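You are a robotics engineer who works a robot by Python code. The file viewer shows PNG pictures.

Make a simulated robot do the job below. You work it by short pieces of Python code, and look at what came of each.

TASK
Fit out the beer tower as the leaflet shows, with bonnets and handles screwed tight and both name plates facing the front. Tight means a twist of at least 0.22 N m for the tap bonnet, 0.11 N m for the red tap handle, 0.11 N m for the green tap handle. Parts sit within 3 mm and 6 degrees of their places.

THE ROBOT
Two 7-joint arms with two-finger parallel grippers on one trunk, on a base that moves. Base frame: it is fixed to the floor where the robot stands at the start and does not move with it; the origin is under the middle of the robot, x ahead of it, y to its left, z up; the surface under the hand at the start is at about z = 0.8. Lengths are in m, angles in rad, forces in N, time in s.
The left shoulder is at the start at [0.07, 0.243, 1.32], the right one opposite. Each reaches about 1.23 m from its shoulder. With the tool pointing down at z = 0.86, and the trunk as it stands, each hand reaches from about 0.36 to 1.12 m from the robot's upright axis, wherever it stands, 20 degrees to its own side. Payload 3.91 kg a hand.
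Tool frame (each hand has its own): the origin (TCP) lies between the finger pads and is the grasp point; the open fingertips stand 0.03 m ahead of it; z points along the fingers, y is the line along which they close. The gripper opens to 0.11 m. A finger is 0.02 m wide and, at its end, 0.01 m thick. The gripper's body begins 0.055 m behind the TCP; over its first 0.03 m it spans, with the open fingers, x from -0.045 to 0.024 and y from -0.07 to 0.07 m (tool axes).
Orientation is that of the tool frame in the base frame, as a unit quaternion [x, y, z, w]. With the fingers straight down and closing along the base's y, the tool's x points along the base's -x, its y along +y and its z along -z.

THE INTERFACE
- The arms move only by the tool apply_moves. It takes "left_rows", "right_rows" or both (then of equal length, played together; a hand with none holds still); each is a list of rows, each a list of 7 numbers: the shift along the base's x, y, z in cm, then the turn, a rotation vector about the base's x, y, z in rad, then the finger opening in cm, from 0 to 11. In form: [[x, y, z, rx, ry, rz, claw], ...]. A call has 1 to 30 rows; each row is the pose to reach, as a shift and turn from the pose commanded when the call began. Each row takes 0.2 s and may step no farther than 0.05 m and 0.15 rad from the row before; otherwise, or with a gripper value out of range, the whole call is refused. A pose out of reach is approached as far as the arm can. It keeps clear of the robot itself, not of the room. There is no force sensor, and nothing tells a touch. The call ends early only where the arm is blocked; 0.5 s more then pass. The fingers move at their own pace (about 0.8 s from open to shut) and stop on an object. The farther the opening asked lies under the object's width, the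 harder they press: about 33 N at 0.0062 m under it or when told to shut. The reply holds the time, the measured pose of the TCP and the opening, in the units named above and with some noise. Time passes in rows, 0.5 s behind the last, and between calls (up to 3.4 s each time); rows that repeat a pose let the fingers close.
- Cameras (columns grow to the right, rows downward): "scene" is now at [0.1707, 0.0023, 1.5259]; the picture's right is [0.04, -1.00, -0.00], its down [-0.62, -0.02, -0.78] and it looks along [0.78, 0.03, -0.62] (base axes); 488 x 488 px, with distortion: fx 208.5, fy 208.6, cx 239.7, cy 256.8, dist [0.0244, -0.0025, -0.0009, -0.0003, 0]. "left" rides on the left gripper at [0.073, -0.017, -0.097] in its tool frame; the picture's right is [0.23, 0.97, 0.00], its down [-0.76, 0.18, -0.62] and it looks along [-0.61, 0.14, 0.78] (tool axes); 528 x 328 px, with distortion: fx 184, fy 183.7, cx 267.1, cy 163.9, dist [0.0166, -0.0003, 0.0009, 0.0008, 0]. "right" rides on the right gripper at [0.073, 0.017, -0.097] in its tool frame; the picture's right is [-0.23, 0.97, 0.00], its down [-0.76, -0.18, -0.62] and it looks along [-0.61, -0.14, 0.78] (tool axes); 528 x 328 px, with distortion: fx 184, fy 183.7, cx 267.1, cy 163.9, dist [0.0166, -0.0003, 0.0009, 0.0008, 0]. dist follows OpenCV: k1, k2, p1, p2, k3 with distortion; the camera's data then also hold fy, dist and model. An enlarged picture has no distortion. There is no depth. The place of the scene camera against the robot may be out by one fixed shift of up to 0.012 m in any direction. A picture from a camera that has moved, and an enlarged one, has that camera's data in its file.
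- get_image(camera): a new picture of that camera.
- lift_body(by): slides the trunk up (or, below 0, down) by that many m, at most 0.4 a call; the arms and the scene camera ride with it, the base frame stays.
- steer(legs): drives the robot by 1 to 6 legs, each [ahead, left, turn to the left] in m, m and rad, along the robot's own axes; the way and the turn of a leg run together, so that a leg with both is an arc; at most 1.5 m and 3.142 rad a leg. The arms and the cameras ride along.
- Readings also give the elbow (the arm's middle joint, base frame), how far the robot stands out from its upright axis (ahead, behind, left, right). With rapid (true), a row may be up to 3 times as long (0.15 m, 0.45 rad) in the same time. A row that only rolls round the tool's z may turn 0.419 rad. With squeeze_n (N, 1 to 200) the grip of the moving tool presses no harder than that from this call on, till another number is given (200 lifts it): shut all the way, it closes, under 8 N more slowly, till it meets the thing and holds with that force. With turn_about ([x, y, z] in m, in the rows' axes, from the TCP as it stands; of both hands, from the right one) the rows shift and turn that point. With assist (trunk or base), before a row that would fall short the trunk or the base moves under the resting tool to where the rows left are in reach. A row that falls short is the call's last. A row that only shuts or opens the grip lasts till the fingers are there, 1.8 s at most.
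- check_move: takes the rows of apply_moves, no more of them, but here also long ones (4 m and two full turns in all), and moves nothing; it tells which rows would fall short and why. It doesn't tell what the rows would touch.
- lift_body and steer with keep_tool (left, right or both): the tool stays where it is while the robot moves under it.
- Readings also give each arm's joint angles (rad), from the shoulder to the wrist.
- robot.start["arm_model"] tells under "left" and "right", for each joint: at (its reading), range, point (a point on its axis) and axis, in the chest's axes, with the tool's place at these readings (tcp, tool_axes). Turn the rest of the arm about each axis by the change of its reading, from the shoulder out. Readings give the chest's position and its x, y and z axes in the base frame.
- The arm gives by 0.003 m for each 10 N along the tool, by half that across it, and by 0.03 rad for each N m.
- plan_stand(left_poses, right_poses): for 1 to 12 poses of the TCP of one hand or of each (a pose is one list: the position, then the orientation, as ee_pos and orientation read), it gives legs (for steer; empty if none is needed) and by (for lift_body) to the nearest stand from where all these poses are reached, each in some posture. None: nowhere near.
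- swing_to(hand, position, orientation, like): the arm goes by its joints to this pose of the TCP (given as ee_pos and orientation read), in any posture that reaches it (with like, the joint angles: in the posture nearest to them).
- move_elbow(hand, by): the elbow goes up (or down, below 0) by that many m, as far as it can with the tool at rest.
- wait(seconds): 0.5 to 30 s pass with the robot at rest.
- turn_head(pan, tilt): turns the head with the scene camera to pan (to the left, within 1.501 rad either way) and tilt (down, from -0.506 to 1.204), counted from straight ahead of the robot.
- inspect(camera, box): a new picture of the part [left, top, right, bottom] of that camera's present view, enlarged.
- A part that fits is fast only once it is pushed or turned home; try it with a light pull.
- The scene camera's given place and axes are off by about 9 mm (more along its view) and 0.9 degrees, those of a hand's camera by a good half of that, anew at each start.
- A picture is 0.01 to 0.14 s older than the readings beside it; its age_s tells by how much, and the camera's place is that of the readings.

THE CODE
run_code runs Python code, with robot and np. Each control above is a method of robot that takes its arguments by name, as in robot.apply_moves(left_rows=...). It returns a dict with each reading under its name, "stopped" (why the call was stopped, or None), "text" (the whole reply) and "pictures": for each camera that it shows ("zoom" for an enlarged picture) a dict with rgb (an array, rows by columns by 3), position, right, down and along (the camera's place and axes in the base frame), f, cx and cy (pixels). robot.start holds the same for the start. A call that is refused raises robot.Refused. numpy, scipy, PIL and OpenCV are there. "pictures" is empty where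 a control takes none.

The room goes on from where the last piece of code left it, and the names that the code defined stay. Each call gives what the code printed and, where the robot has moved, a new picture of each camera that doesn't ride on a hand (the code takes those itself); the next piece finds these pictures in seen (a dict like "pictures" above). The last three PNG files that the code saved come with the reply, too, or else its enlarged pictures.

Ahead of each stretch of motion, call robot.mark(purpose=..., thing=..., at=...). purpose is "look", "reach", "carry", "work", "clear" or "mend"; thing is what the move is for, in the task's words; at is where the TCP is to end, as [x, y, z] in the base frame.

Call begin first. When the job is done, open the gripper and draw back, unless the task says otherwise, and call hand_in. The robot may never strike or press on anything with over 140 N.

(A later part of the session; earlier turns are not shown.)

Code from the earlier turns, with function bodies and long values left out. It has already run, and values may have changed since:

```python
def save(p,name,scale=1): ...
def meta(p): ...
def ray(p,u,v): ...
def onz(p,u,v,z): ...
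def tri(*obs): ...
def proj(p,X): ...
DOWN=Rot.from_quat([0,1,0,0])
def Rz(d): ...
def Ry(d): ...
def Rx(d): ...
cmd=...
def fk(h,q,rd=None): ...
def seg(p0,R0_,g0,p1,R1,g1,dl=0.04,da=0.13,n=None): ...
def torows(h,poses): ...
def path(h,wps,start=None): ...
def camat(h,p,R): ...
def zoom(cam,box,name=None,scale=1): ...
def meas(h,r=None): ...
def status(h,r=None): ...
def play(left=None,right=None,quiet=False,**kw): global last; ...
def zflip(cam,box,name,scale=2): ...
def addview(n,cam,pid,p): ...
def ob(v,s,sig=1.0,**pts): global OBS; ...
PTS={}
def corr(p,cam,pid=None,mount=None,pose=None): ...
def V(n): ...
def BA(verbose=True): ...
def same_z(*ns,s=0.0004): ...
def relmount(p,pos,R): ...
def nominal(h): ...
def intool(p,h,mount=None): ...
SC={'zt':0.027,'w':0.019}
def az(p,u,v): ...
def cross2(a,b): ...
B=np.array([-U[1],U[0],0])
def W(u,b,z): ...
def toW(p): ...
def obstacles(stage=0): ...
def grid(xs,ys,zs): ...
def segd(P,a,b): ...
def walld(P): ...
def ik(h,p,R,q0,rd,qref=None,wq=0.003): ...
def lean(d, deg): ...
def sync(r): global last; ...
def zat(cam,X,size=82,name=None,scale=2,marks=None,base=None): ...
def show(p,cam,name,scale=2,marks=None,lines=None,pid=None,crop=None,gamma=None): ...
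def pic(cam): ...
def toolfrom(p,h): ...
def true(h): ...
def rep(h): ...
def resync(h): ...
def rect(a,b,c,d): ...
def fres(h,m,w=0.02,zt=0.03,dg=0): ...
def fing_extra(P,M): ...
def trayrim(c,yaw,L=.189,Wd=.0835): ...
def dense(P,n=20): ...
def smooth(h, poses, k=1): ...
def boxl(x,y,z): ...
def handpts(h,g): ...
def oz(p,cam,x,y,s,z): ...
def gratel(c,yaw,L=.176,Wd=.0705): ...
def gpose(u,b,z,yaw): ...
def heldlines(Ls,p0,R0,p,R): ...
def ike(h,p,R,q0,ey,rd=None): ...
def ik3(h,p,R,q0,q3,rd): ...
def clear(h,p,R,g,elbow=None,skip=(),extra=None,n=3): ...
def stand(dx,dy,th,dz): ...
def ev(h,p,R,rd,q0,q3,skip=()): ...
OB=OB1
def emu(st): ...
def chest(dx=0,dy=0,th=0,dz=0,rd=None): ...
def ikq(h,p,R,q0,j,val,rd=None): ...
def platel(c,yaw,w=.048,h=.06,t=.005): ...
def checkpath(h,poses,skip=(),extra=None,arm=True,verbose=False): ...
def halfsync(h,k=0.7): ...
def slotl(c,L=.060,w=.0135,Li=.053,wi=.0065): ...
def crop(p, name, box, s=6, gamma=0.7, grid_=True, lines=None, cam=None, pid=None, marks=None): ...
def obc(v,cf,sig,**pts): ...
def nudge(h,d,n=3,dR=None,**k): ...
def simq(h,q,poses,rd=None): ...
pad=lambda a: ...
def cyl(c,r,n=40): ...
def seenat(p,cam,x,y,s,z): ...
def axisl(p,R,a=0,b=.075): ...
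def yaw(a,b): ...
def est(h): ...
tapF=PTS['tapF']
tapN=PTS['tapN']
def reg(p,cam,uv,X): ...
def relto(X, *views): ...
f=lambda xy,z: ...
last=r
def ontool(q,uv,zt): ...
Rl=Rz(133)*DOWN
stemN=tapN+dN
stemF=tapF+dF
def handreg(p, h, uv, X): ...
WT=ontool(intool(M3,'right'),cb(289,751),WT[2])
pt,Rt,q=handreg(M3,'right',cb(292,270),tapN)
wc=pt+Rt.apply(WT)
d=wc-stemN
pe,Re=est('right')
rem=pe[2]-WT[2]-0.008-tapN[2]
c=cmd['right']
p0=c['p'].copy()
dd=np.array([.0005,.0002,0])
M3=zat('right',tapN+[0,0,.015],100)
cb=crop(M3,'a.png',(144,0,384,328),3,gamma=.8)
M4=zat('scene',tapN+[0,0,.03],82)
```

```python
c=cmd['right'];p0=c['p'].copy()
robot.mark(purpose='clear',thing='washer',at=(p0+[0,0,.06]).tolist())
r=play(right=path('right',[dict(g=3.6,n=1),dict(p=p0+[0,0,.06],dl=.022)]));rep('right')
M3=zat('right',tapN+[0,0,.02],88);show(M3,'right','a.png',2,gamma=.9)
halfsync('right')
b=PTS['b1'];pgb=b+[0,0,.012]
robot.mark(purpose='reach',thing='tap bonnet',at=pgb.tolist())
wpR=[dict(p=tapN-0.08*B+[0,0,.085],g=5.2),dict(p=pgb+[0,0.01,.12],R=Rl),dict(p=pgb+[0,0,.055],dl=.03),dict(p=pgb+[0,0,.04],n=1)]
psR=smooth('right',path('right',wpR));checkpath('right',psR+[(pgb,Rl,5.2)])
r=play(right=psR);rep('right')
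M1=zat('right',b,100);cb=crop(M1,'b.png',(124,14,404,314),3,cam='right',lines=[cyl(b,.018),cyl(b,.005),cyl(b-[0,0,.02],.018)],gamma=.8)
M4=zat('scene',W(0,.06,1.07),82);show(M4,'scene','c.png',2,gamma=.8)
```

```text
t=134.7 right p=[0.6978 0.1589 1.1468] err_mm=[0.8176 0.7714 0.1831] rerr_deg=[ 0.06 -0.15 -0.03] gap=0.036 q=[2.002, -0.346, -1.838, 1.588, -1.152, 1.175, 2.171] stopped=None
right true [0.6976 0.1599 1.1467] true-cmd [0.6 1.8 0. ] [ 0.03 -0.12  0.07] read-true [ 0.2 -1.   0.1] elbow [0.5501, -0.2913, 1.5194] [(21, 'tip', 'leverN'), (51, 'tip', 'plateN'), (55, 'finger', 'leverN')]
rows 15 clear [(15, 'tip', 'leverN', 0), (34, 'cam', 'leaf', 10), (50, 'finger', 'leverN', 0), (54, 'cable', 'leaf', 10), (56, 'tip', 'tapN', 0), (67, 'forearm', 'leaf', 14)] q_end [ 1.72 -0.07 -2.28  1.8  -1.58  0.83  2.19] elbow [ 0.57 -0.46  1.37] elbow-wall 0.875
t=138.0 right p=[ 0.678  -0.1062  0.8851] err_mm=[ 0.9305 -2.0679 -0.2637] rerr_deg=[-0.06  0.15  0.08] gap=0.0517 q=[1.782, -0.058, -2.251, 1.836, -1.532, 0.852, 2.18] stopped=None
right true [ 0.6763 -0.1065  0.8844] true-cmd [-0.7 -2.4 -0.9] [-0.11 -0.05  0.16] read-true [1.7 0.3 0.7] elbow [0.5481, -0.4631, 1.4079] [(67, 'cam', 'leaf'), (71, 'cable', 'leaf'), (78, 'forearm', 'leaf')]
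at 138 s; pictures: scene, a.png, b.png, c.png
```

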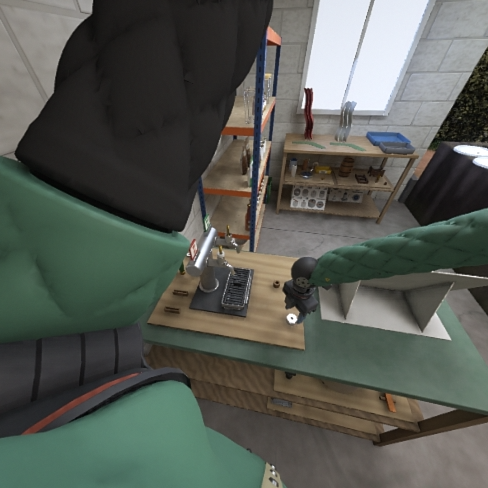

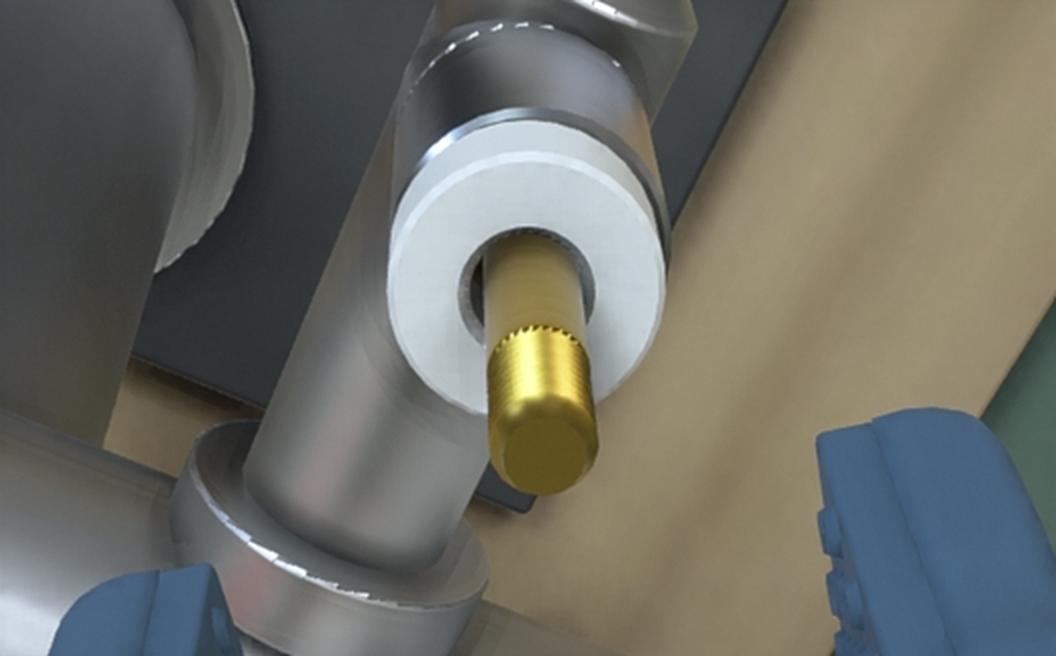

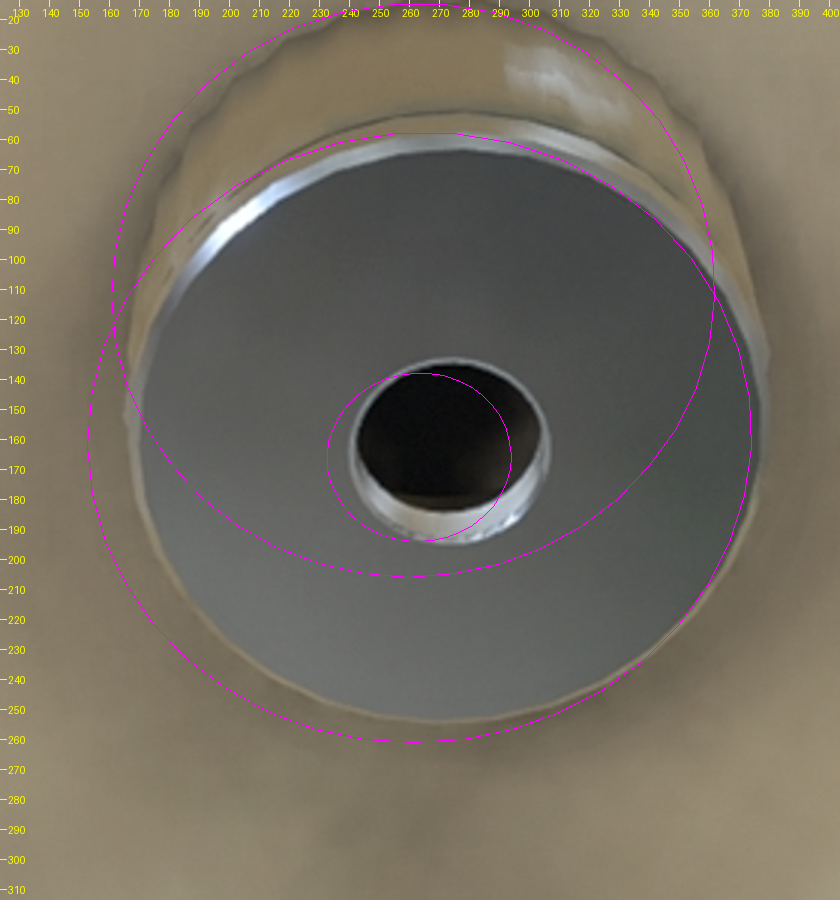

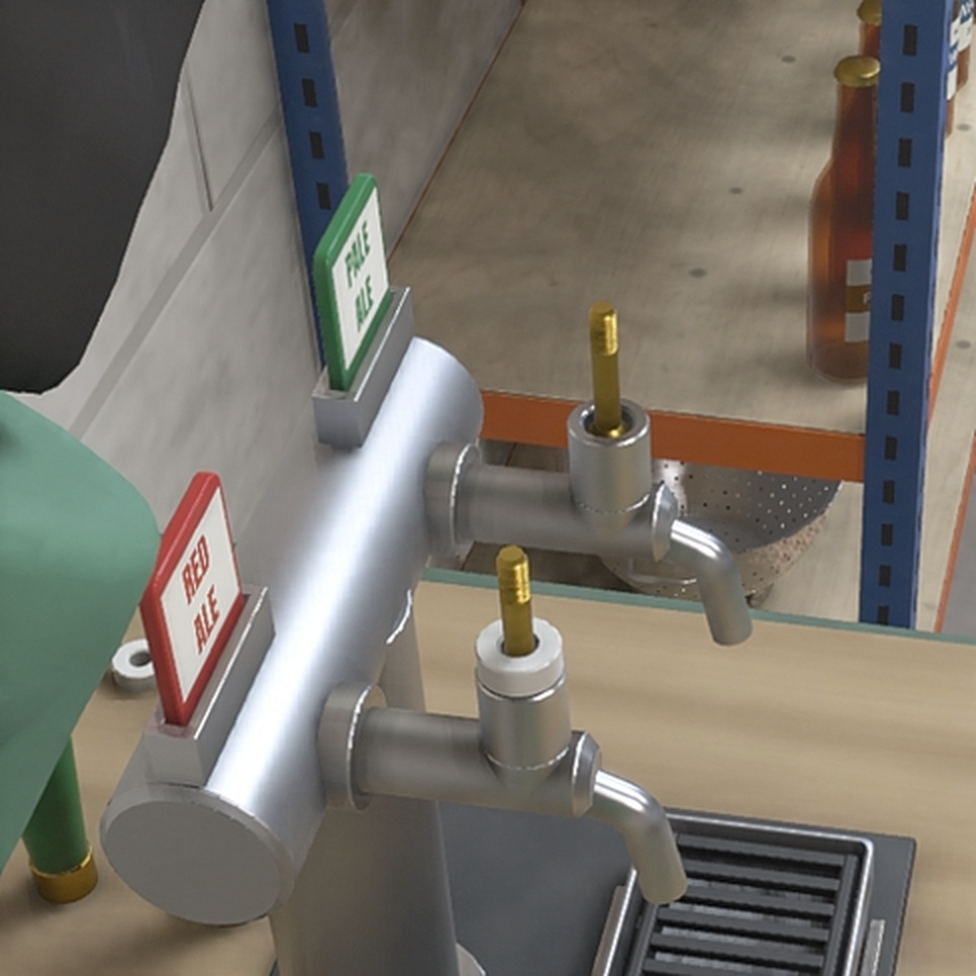

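```python
import inspect as _i
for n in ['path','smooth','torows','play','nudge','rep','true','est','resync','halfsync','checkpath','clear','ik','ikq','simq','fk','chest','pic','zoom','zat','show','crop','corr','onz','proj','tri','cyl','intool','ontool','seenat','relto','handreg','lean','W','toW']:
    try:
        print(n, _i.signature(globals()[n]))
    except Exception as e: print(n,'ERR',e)
print({k:(np.round(v['p'],4) if isinstance(v,dict) else v) for k,v in cmd.items()})
print(type(OB), OB if not isinstance(OB,dict) else list(OB.keys()))
print(list(last.keys()))
p=pic('scene'); show(p,'scene','s.png',2)
p2=pic('left'); show(p2,'left','l.png',2)
```

```text
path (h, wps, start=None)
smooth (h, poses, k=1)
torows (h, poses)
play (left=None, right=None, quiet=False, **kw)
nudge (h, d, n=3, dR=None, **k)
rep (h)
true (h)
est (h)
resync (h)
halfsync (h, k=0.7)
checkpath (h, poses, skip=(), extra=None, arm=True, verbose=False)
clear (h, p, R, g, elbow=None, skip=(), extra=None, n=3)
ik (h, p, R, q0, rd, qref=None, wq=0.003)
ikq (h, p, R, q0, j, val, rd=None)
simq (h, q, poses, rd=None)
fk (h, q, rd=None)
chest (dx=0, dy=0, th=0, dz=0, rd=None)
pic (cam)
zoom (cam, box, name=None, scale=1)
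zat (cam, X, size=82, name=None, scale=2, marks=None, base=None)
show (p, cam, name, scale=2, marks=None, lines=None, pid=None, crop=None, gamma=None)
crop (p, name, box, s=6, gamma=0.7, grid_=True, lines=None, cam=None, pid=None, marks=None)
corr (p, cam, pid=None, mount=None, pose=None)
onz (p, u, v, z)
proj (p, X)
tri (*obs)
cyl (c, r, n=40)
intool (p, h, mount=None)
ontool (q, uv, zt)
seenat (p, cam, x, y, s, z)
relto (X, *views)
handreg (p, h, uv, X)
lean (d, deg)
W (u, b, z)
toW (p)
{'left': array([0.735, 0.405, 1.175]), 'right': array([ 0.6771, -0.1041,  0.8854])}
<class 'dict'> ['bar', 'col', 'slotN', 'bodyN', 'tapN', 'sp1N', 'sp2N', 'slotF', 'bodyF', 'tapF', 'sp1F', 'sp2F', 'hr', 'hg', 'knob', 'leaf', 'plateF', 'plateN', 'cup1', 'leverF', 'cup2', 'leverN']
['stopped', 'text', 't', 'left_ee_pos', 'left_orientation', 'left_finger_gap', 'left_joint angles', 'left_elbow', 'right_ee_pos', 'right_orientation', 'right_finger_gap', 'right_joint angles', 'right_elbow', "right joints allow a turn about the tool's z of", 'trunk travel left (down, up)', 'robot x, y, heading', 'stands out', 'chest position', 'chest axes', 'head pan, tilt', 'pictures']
at 138 s; pictures: s.png, l.png
```

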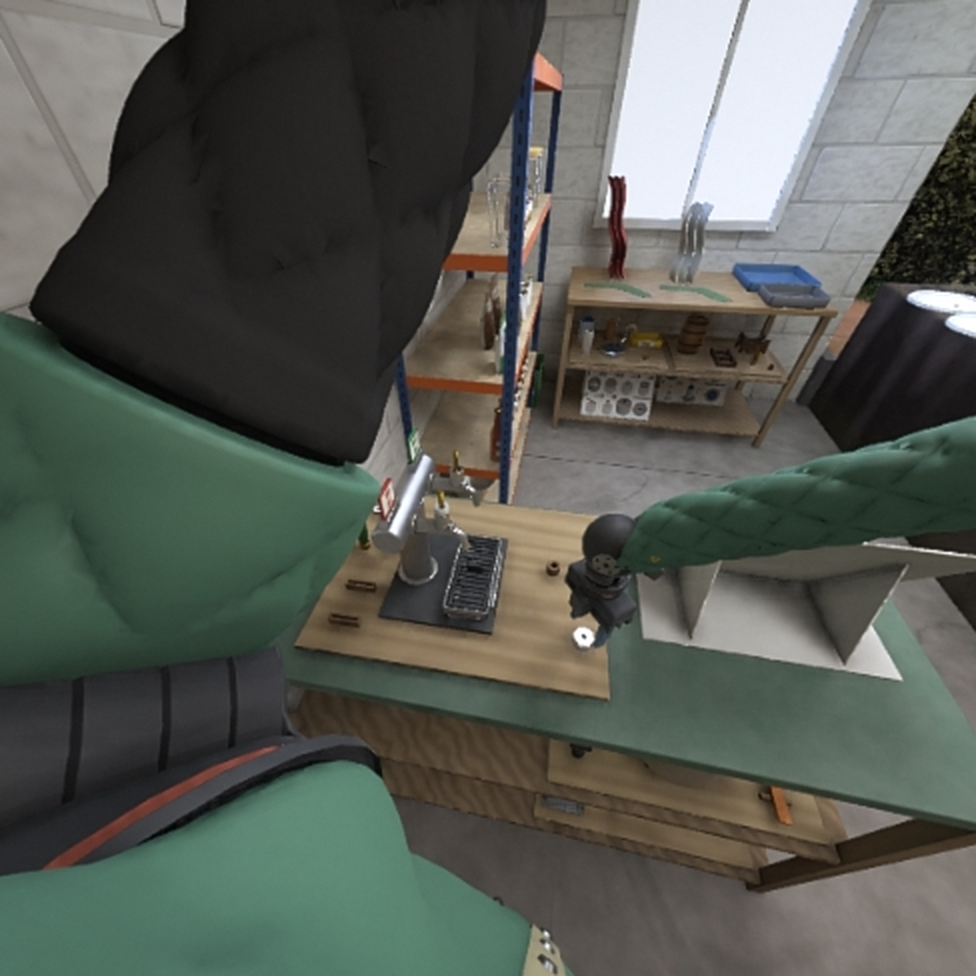

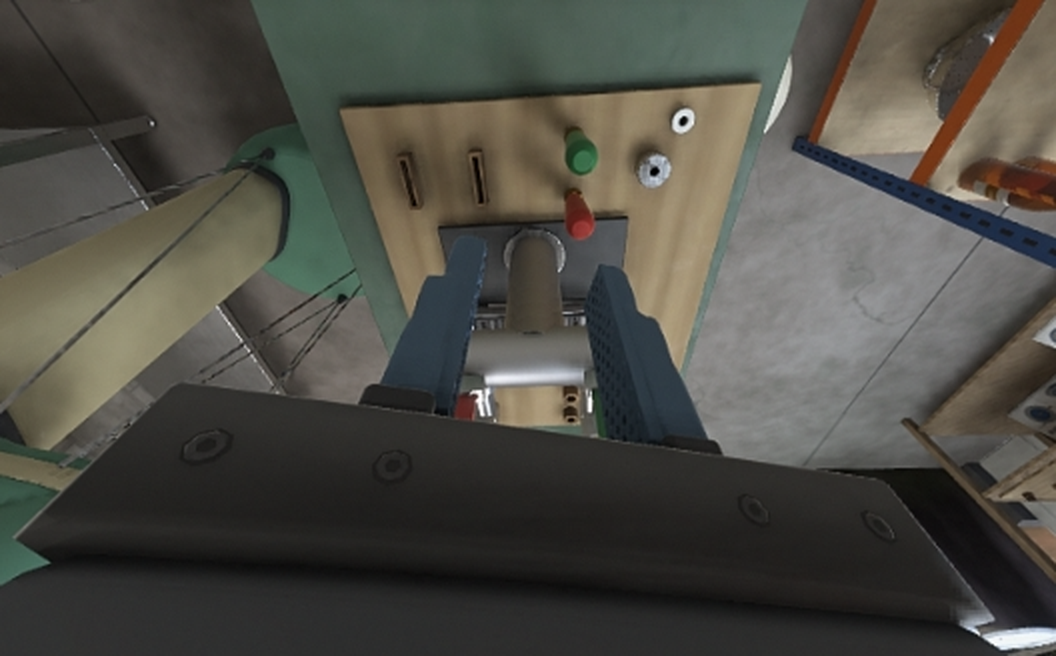

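```python
p2=pic('left')
w2=np.array([0.8924,0.407,0.8203]); b2=np.array([0.8716,0.3585,0.833])
print(seenat(p2,'left',683,121,2,0.8203), seenat(p2,'left',654,171,2,0.833))
halfsync('left')
zg=w2[2]-0.008+0.0012+SC['zt']
for psi in (-100,-84,-60):
    Rw=Rz(psi)*DOWN
    ps=smooth('left',path('left',[dict(p=(0.86,0.41,1.06),R=Rw,g=4),dict(p=(w2[0],w2[1],0.96)),dict(p=(w2[0],w2[1],zg+0.03),dl=0.03),dict(p=(w2[0],w2[1],zg))]))
    print(psi); checkpath('left',ps)
```

```text
[0.8914 0.4063 0.8203] [0.8702 0.3585 0.833 ]
-100
rows 12 clear [(33, 'forearm', 'plateF', 11), (34, 'body', 'hg', 11), (63, 'finger', 'hg', 9), (67, 'tip', 'hg', 8), (81, 'cam', 'wall', 0), (88, 'box', 'bar', 7)] q_end [1.86 0.32 2.39 1.73 1.33 0.65 0.03] elbow [0.79 0.11 1.43] elbow-wall 0.477
-84
rows 12 clear [(25, 'forearm', 'plateF', 11), (39, 'body', 'hg', 11), (64, 'finger', 'hg', 9), (67, 'tip', 'hg', 9), (81, 'cam', 'wall', 0), (87, 'box', 'bar', 7)] q_end [1.82 0.29 2.36 1.73 1.38 0.7  0.3 ] elbow [0.8  0.09 1.41] elbow-wall 0.496
-60
rows 13 clear [(15, 'forearm', 'plateF', 12), (34, 'body', 'hg', 12), (63, 'finger', 'hg', 10), (67, 'tip', 'hg', 9), (75, 'body', 'bar', 8), (81, 'cam', 'wall', 0)] q_end [1.78 0.25 2.31 1.73 1.45 0.76 0.7 ] elbow [0.8  0.07 1.39] elbow-wall 0.52
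at 138 s; pictures: none, as the robot has not moved
```

```python
Rw=Rz(-100)*DOWN
w2=np.array([0.892,0.4067,0.8203])
robot.mark(purpose='reach',thing='washer',at=[float(w2[0]),float(w2[1]),float(zg)])
ps=smooth('left',path('left',[dict(p=(0.86,0.41,1.06),R=Rw,g=4),dict(p=(w2[0],w2[1],0.96)),dict(p=(w2[0],w2[1],zg+0.03),dl=0.025)]))
play(left=ps)
L1=pic('left'); show(L1,'left','l.png',2,marks={'w2':w2,'b2':b2})
Z1=zat('left',w2,size=100,base=L1); print(Z1['rgb'].shape)
show(Z1,'left','z.png',2,marks={'w2':w2},lines=[cyl(w2,0.01125)])
print(est('left')[0],true('left')[0])
```

```text
t=140.9 left p=[0.8906 0.4066 0.8733] err_mm=[-1.4   -0.1    0.572] rerr_deg=[ 0.09  0.07 -0.14] gap=0.0401 q=[1.899, 0.304, 2.36, 1.758, 1.318, 0.665, 0.033] stopped=None
(328, 528, 3)
[0.8908 0.4058 0.8726] [0.891  0.4051 0.8727]
at 141 s; pictures: scene, l.png, z.png
```

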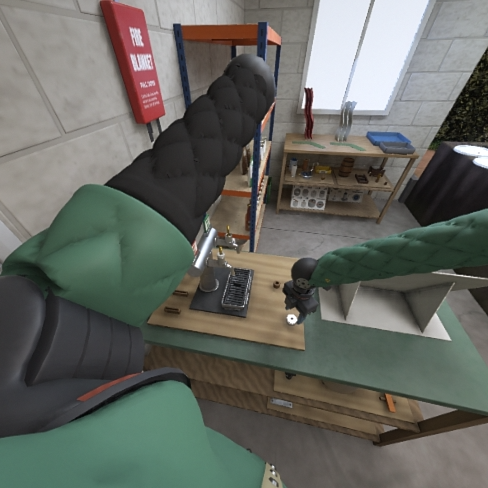

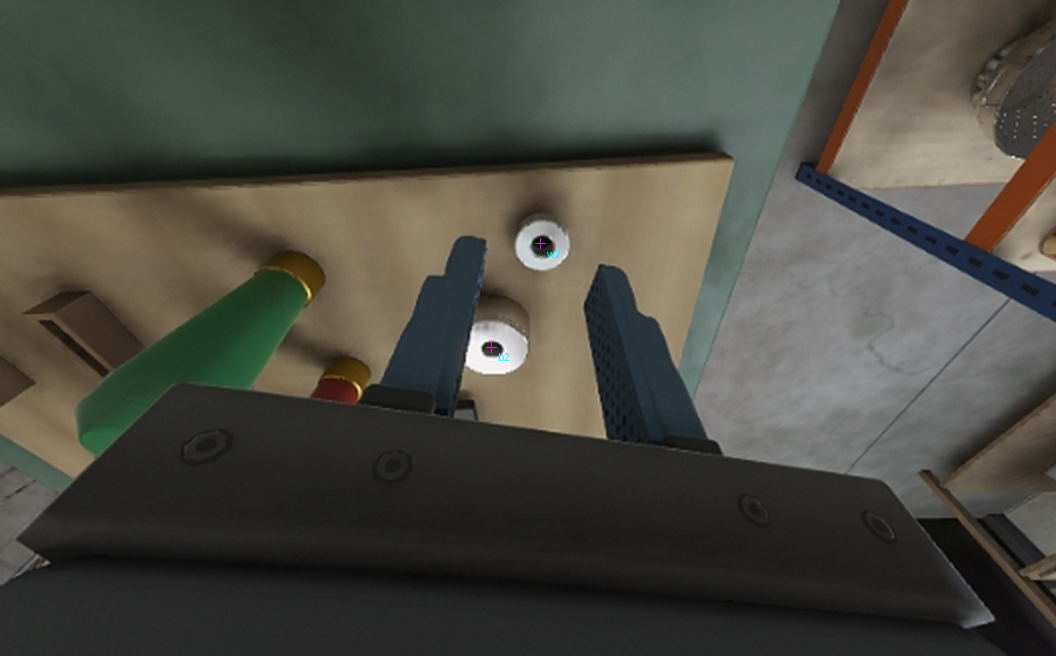

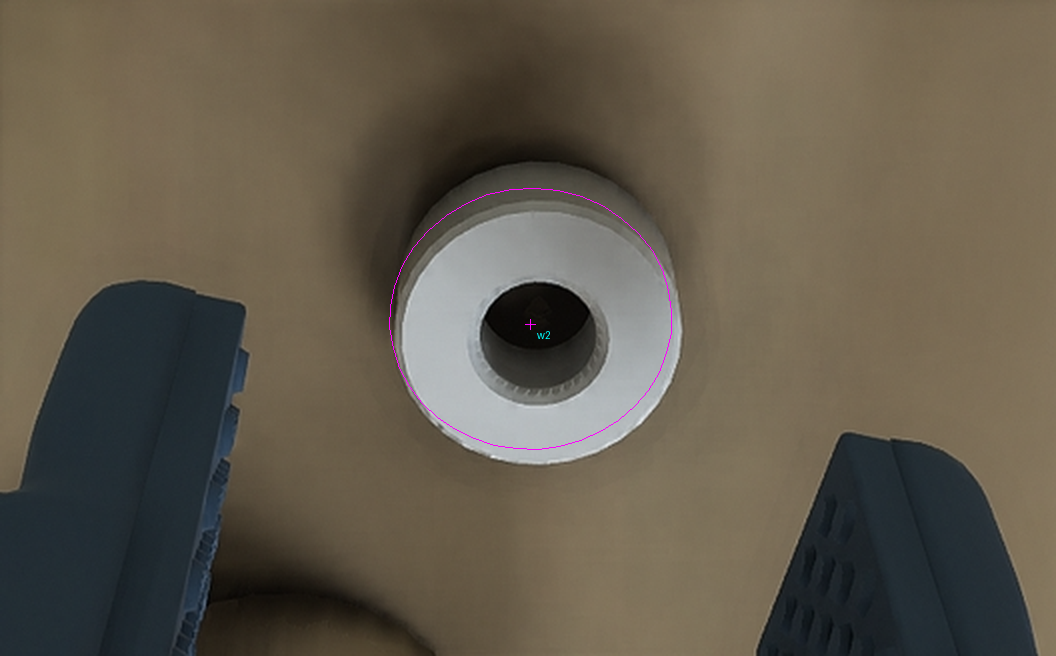

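```python
X=seenat(Z1,'left',540,341,2,w2[2]); pt,Rt=toolfrom(Z1,'left'); print(X,pt,X-pt)
pe,Re=est('left'); tr,_=true('left')
d=X-pt
resync('left')
c=cmd['left']['p']; tgt=np.array([c[0]+d[0],c[1]+d[1],zg]); print(tgt)
robot.mark(purpose='reach',thing='washer',at=tgt.tolist())
play(left=path('left',[dict(p=tgt+[0,0,0.010],R=Rw,g=3.4,n=2),dict(p=tgt,n=2)]))
L2=pic('left'); Z2=zat('left',X,size=100,base=L2)
show(Z2,'left','z.png',2,marks={'w2':X},lines=[cyl(X,0.01125)])
print(est('left')[0],toolfrom(Z2,'left')[0])
```

```text
[0.8928 0.4053 0.8203] [0.891  0.4051 0.8727] [ 0.0018  0.0003 -0.0524]
[0.8928 0.4053 0.8427]
t=142.1 left p=[0.895  0.4099 0.8439] err_mm=[2.1703 4.5655 1.172 ] rerr_deg=[-0.4   0.12  0.02] gap=0.0336 q=[1.822, 0.302, 2.367, 1.714, 1.384, 0.698, 0.01] stopped=None
[0.8949 0.4096 0.8433] [0.8949 0.4093 0.8434]
at 142 s; pictures: scene, z.png
```

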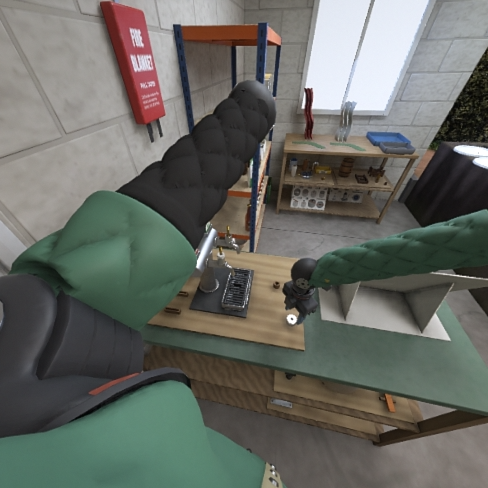

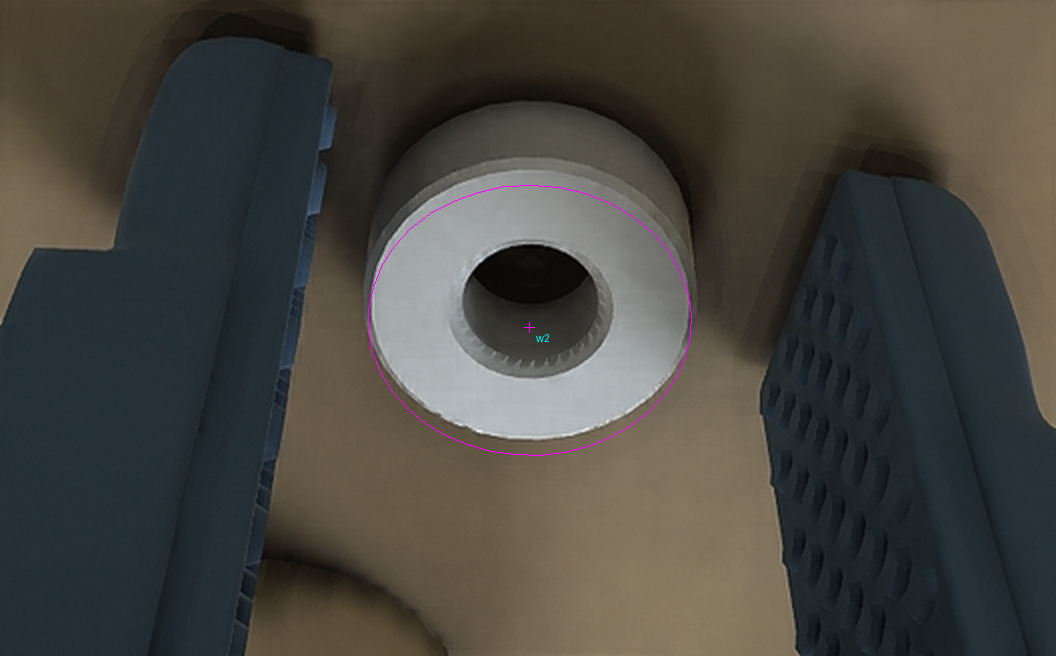

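```python
S1=zat('scene',(0.82,0.25,1.12),size=90); show(S1,'scene','s.png',2,gamma=0.7)
R1=pic('right'); show(R1,'right','r.png',2)
print(last['left_elbow'], clear('left',*true('left'),3.4,np.array(last['left_elbow']),n=6))
X=seenat(Z2,'left',530,310,2,w2[2]); pt,Rt=toolfrom(Z2,'left'); print(X,pt,X-pt, Rt.inv().apply(X-pt))
print(last['chest position'],last['robot x, y, heading'])
```

```text
[0.784, 0.1013, 1.4216] [(30, 'forearm', 'plateF'), (36, 'forearm', 'plateF'), (37, 'body', 'hg'), (61, 'forearm', 'slotF'), (65, 'forearm', 'bar'), (65, 'forearm', 'slotF')]
[0.8928 0.4068 0.8203] [0.8949 0.4093 0.8434] [-0.0021 -0.0025 -0.0231] [-0.0027 -0.0016  0.0231]
[0.0992, -0.0424, 1.3224] [0.0818, -0.0393, -0.444]
at 142 s; pictures: s.png, r.png
```

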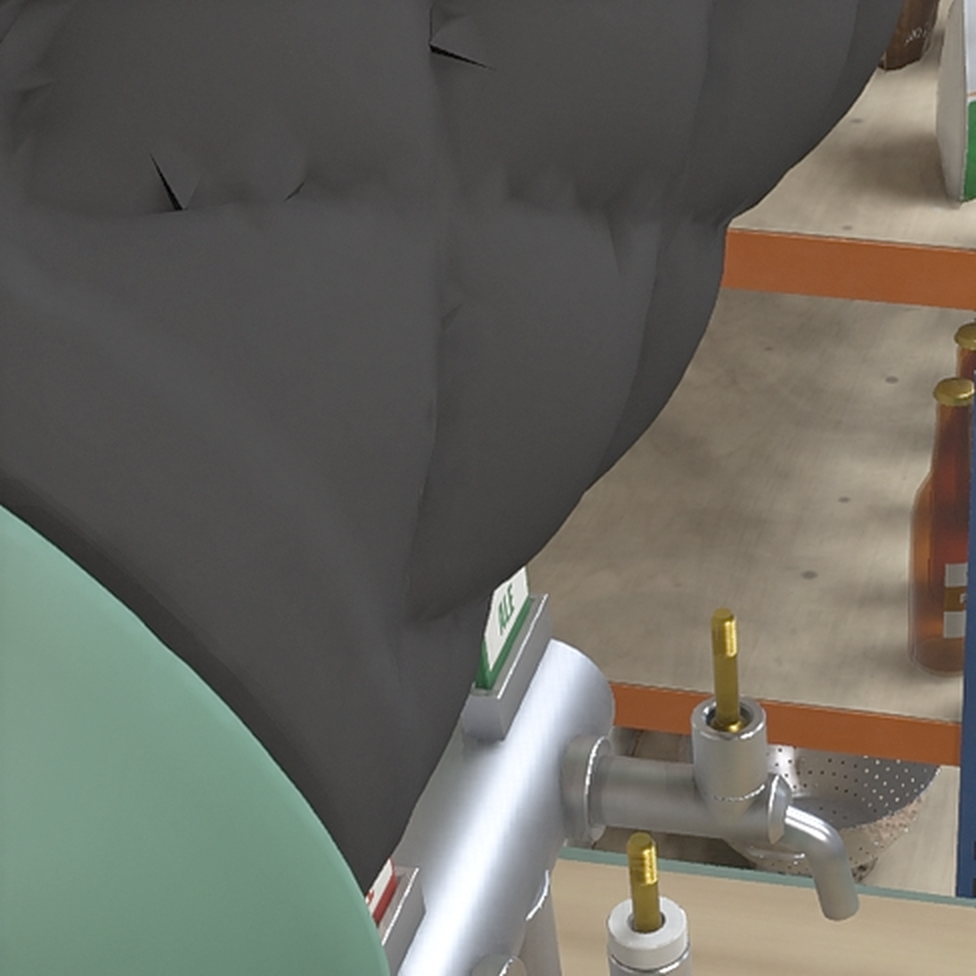

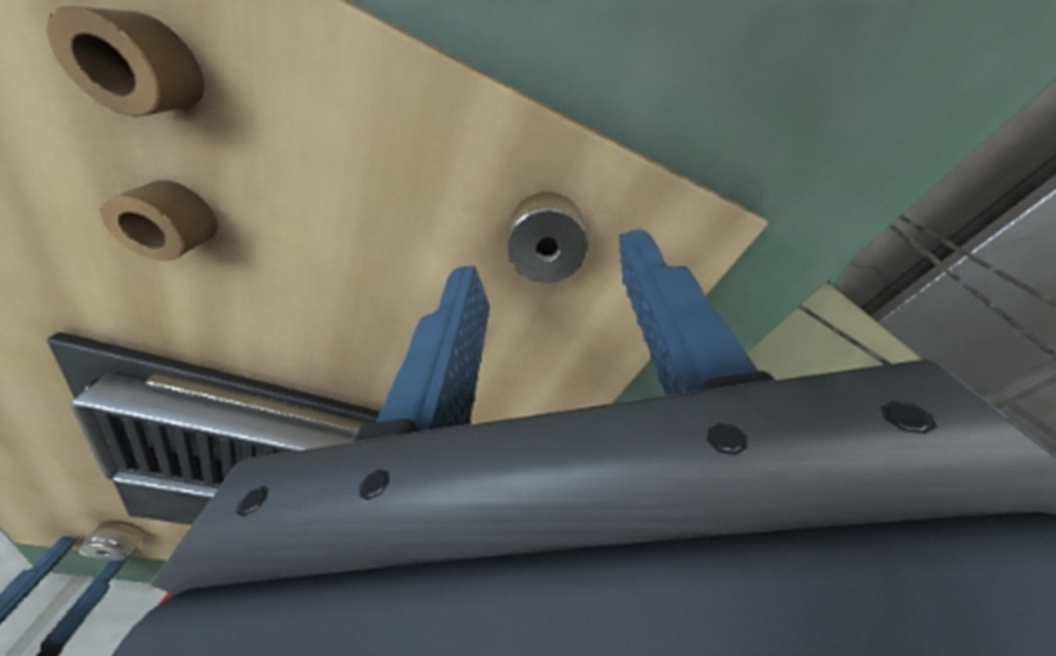

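```python
resync('left')
c=cmd['left']['p'].copy()
robot.mark(purpose='reach',thing='washer',at=(c+[-0.002,-0.002,-0.0005]).tolist())
play(left=path('left',[dict(p=c+[-0.002,-0.002,-0.0005],R=Rw,g=2.8,n=2)]))
play(left=path('left',[dict(g=0,n=1)]))
L3=pic('left'); Z3=zat('left',X,size=100,base=L3)
show(Z3,'left','z.png',2,marks={'w2':X},lines=[cyl(X,0.01125)])
print(est('left')[0],toolfrom(Z3,'left')[0])
q0=np.array(last['left_joint angles'])
pb=b2+[0,0,0.012]
for v in (1.8,2.0,2.2,2.4,2.6):
    r=ikq('left',pb,Rw,q0,0,v); print(v,[np.round(a,3) for a in r], clear('left',pb,Rw,5.2,r[2],n=4), walld(r[2][None]))
```

```text
t=143.0 left p=[0.8925 0.4066 0.8434] err_mm=[-0.3613 -0.6911  0.4868] rerr_deg=[ 0.24 -0.1   0.02] gap=0.028 q=[1.81, 0.274, 2.346, 1.726, 1.417, 0.712, 0.0] stopped=None
t=143.5 left p=[0.8927 0.4065 0.8436] err_mm=[-0.1613 -0.7911  0.6868] rerr_deg=[ 0.16 -0.01  0.02] gap=0.0221 q=[1.808, 0.274, 2.346, 1.724, 1.414, 0.714, 0.003] stopped=None
[0.893  0.4057 0.8433] [0.8934 0.4049 0.8437]
1.8 [array([ 1.8  ,  0.169,  2.34 ,  1.824,  1.514,  0.735, -0.035]), np.float64(0.0), array([0.788, 0.031, 1.404])] [(-11, 'forearm', 'plateF'), (7, 'forearm', 'plateF'), (15, 'forearm', 'slotF'), (19, 'body', 'hg')] [0.5589]
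2.0 [array([1.995, 0.391, 2.536, 1.824, 1.188, 0.429, 0.089]), np.float64(0.0), array([0.781, 0.155, 1.483])] [(19, 'body', 'hg'), (22, 'forearm', 'plateF'), (23, 'body', 'hr'), (35, 'forearm', 'bar')] [0.4347]
2.2 [array([1.996, 0.391, 2.536, 1.824, 1.187, 0.429, 0.089]), np.float64(0.0), array([0.781, 0.155, 1.483])] [(19, 'body', 'hg'), (22, 'forearm', 'plateF'), (23, 'body', 'hr'), (35, 'finger', 'hg')] [0.4345]
2.4 [array([1.997, 0.392, 2.536, 1.825, 1.187, 0.429, 0.089]), np.float64(0.0), array([0.781, 0.155, 1.484])] [(19, 'body', 'hg'), (22, 'forearm', 'plateF'), (23, 'body', 'hr'), (35, 'finger', 'hg')] [0.4342]
2.6 [array([1.997, 0.392, 2.536, 1.825, 1.186, 0.428, 0.089]), np.float64(0.001), array([0.781, 0.155, 1.484])] [(19, 'body', 'hg'), (23, 'forearm', 'plateF'), (23, 'body', 'hr'), (35, 'finger', 'hg')] [0.4339]
at 144 s; pictures: scene, z.png
```

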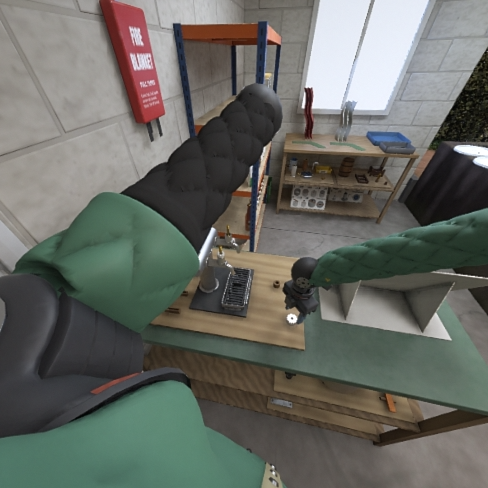

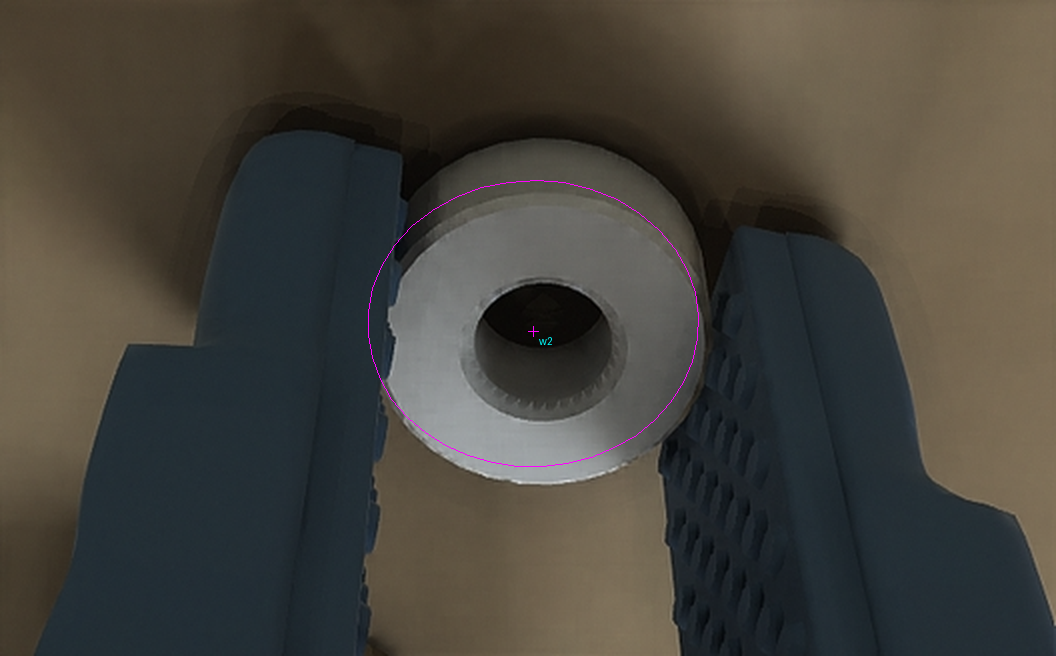

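```python
qt=intool(Z3,'left')
wt=ontool(qt,((543+.5)/2-.5,(349+.5)/2-.5),0.0232); print('washer top in tool',wt)
halfsync('left')
c=cmd['left']['p'].copy()
hov=stemF+[0,0,0.007+0.008]-Rw.apply(wt); print(hov,stemF)
ps=smooth('left',path('left',[dict(p=c+[0,0,0.03],R=Rw,dl=0.02),dict(p=(0.895,0.40,1.0)),dict(p=(0.885,0.33,1.15)),dict(p=(0.84,0.21,1.175)),dict(p=hov+[0,0,0.02],dl=0.03),dict(p=hov,dl=0.012)]))
checkpath('left',ps,skip=('leverF',))
checkpath('left',ps+path('left',[dict(p=hov-[0,0,0.048])],start=ps[-1]),skip=('leverF','tapF'))
r=robot.check_move(left_rows=torows('left',ps[:30])); print(r['text'][:400])
```

```text
washer top in tool [0.0006 0.     0.0232]
[0.8073 0.1683 1.1338] [0.8074 0.1688 1.0956]
rows 19 clear [(31, 'tip', 'plateF', 12), (32, 'forearm', 'plateF', 0), (38, 'body', 'hg', 0), (46, 'tip', 'tapF', 18), (66, 'finger', 'plateF', 12), (70, 'tip', 'slotF', 12)] q_end [ 2.2  -0.37  2.19  2.2   1.24  0.97  0.31] elbow [ 0.58 -0.19  1.6 ] elbow-wall 0.51
rows 21 clear [(24, 'tip', 'bodyF', 20), (31, 'tip', 'plateF', 12), (31, 'tip', 'sp1F', 20), (32, 'forearm', 'plateF', 0), (38, 'body', 'hg', 0), (41, 'tip', 'bar', 20)] q_end [ 2.15 -0.34  2.24  2.2   1.32  0.91  0.26] elbow [ 0.61 -0.18  1.57] elbow-wall 0.51
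every row is in reach
at 144 s; pictures: scene
```

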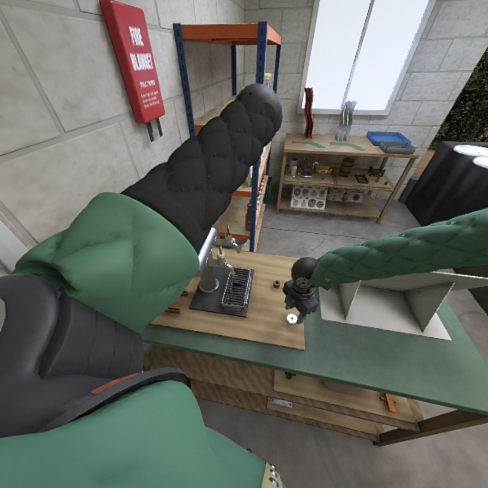

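```python
robot.mark(purpose='carry',thing='washer',at=(hov-[0,0,0.048]).tolist())
play(left=ps)
L4=pic('left'); show(L4,'left','l.png',2,marks={'stemF':stemF,'tapF':tapF})
Z4=zat('left',stemF,size=100,base=L4); show(Z4,'left','z.png',2,marks={'stemF':stemF,'tapF':tapF},lines=[cyl(tapF,0.012)],gamma=0.8)
S4=zat('scene',stemF,size=60); show(S4,'scene','s.png',2,marks={'stemF':stemF,'tapF':tapF},gamma=0.8)
print(est('left')[0],toolfrom(Z4,'left')[0])
```

```text
t=148.2 left p=[0.8083 0.1681 1.1354] err_mm=[ 1.0117 -0.1588  1.6113] rerr_deg=[-0.34 -0.13  0.02] gap=0.0221 q=[2.272, -0.3, 2.274, 2.194, 1.189, 0.873, 0.328] stopped=None
[0.808  0.1678 1.1346] [0.8076 0.1675 1.1347]
at 148 s; pictures: scene, l.png, z.png, s.png
```

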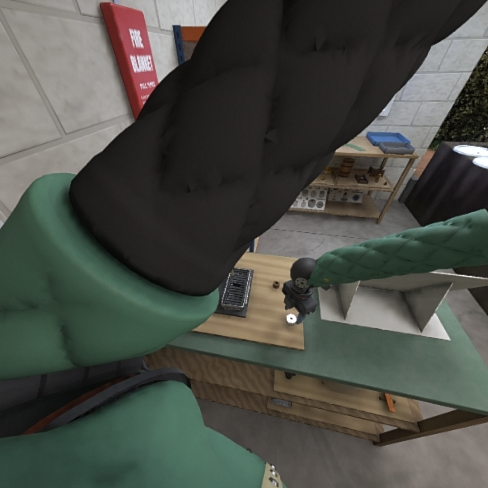

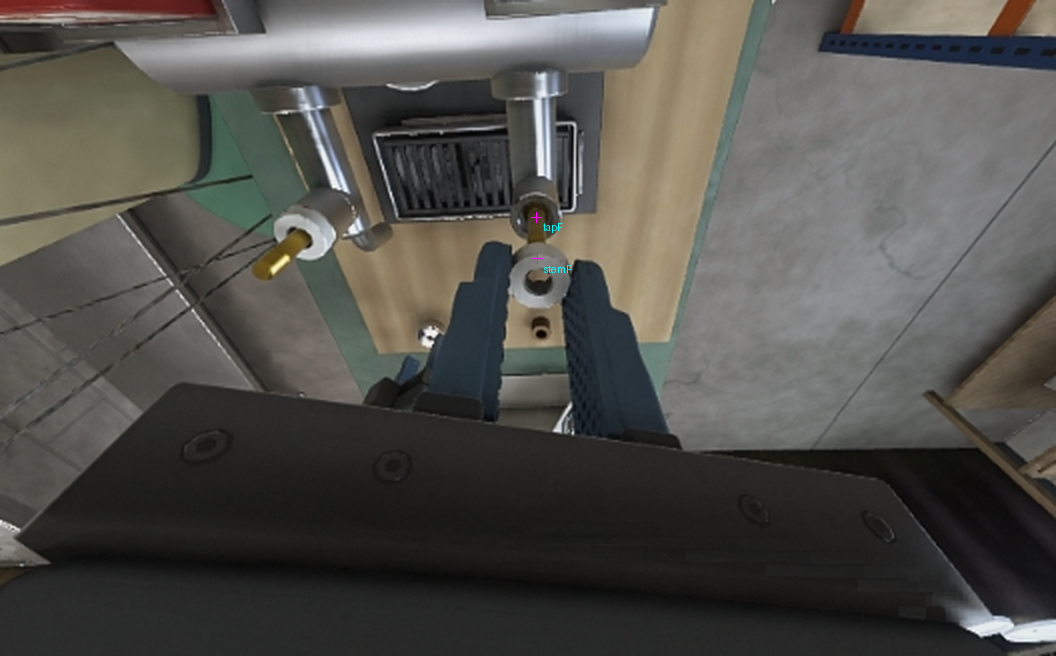

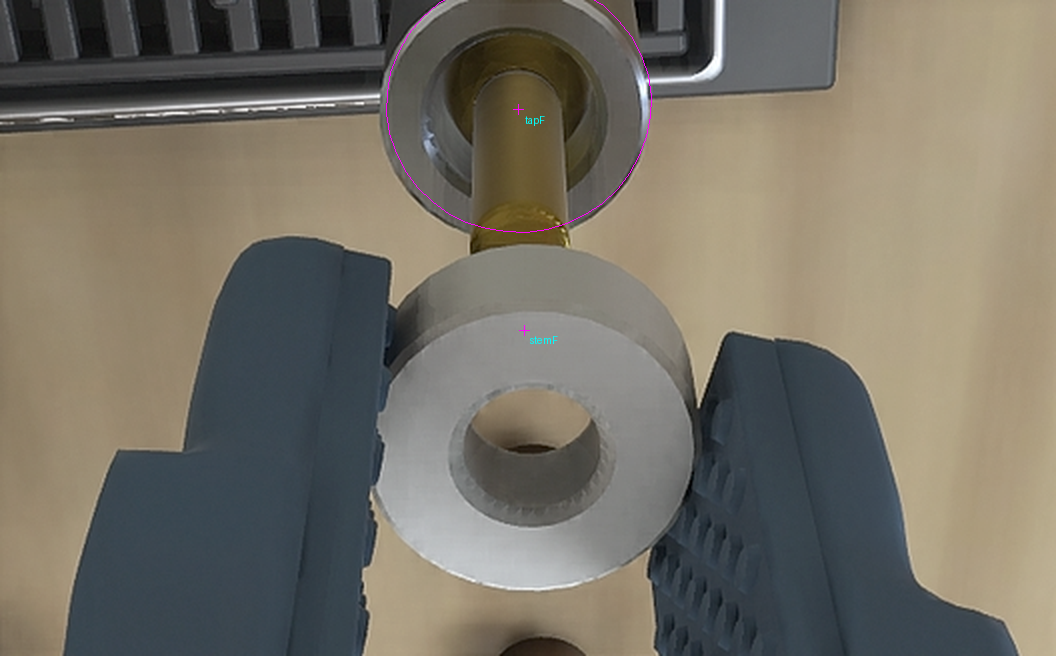

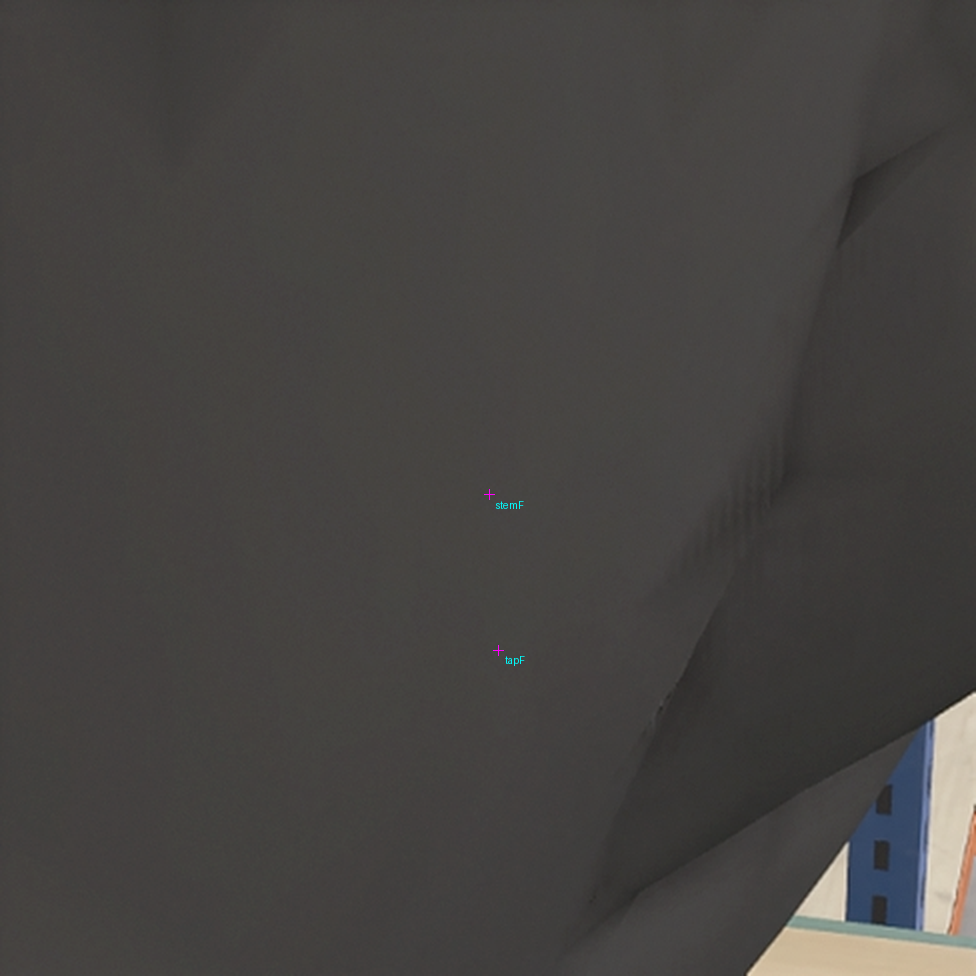

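```python
def px(x,y,s=2): return ((x+.5)/s-.5,(y+.5)/s-.5)
qt=intool(Z4,'left'); wt=ontool(qt,px(532,454),0.0232); print(wt)
pt,Rt,q=handreg(Z4,'left',px(515,111),tapF)
wb=pt+Rt.apply(wt+[0,0,0.008]); print('washer bottom - stem top mm',((wb-stemF)*1000).round(2), pt)
print('stem thread start',onz(q,*px(520,250),tapF[2]+0.025)-tapF)
print((Rt*Rw.inv()).as_rotvec()*57.3)
```

```text
[ 0.0006 -0.      0.0232]
washer bottom - stem top mm [ 0.75 -0.74  7.84] [0.808  0.1676 1.1346]
stem thread start [ 0.0003 -0.0013  0.025 ]
[-0.2672 -0.1603 -0.0989]
at 148 s; pictures: none, as the robot has not moved
```

```python
nudge('left',(-0.00075,0.0006,-0.0068),n=2)
L5=pic('left'); Z5=zat('left',stemF+[0,0,-0.012],size=100,base=L5); show(Z5,'left','z.png',2,marks={'stemF':stemF,'tapF':tapF},lines=[cyl(tapF,0.012)],gamma=0.8)
print(est('left')[0],toolfrom(Z5,'left')[0])
```

```text
t=149.0 left p=[0.8059 0.1684 1.1283] err_mm=[-0.6383 -0.4588  1.3113] rerr_deg=[-0.34 -0.13  0.02] gap=0.0221 q=[2.271, -0.29, 2.288, 2.196, 1.197, 0.855, 0.321] stopped=None
[0.8066 0.1673 1.1269] [0.8074 0.1662 1.1262]
at 149 s; pictures: scene, z.png
```

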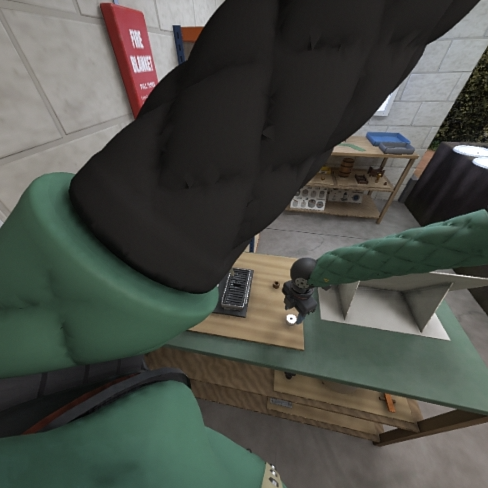

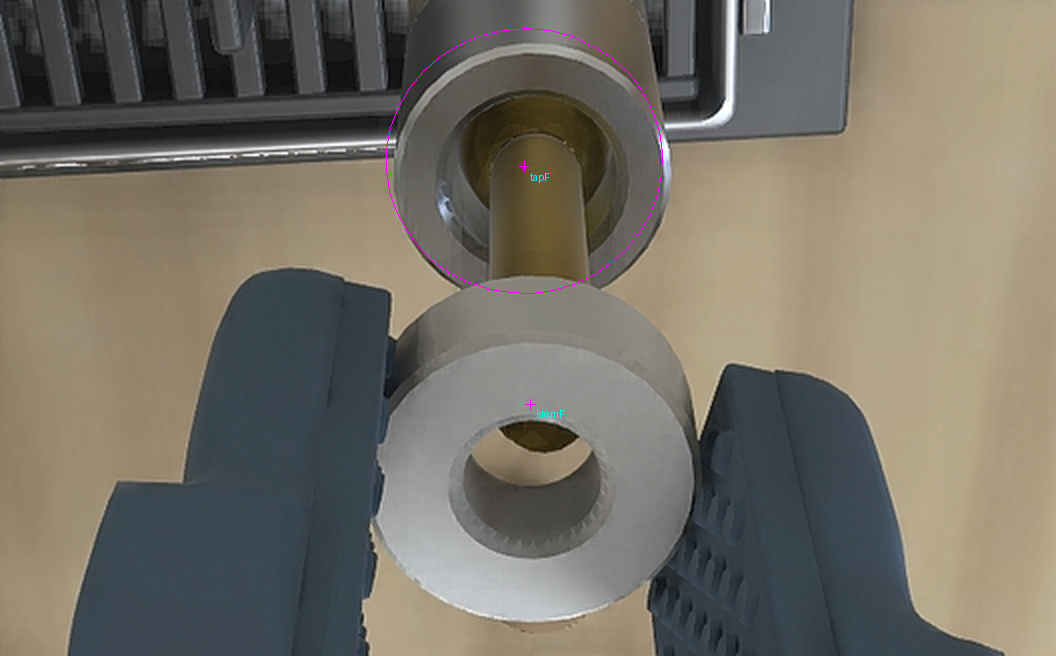

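```python
pt,Rt,q=handreg(Z5,'left',px(532,175),tapF)
wb=pt+Rt.apply(wt+[0,0,0.008]); print('washer bottom - stem top mm',((wb-stemF)*1000).round(2), pt)
print('far edge of tip',onz(q,*px(541,451),stemF[2]-0.0005)-stemF, 'thread',onz(q,*px(540,270),tapF[2]+0.02)-tapF)
robot.mark(purpose='carry',thing='washer',at=[float(tapF[0]),float(tapF[1]),float(tapF[2]+0.0312)])
nudge('left',(0.0005,0.0005,0),n=1)
nudge('left',(0,0,-0.008),n=3)
L6=pic('left'); Z6=zat('left',stemF+[0,0,-0.012],size=100,base=L6); show(Z6,'left','z.png',2,marks={'stemF':stemF,'tapF':tapF},lines=[cyl(tapF,0.012)],gamma=0.8)
print(est('left')[0],toolfrom(Z6,'left')[0])
```

```text
washer bottom - stem top mm [-0.6  -1.12  0.08] [0.8066 0.1672 1.1269]
far edge of tip [ 0.0003 -0.0035 -0.0005] thread [0.0003 0.0008 0.02  ]
t=149.3 left p=[0.8058 0.1688 1.1273] err_mm=[-1.2383 -0.5588  0.3113] rerr_deg=[-0.34 -0.13  0.02] gap=0.0221 q=[2.271, -0.286, 2.286, 2.196, 1.197, 0.855, 0.319] stopped=None
t=150.2 left p=[0.8073 0.1712 1.1189] err_mm=[ 0.2617  1.8412 -0.0887] rerr_deg=[-0.34 -0.13  0.02] gap=0.0221 q=[2.26, -0.279, 2.293, 2.194, 1.211, 0.845, 0.309] stopped=None
[0.8075 0.1704 1.1182] [0.8077 0.1696 1.1184]
at 150 s; pictures: scene, z.png
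```

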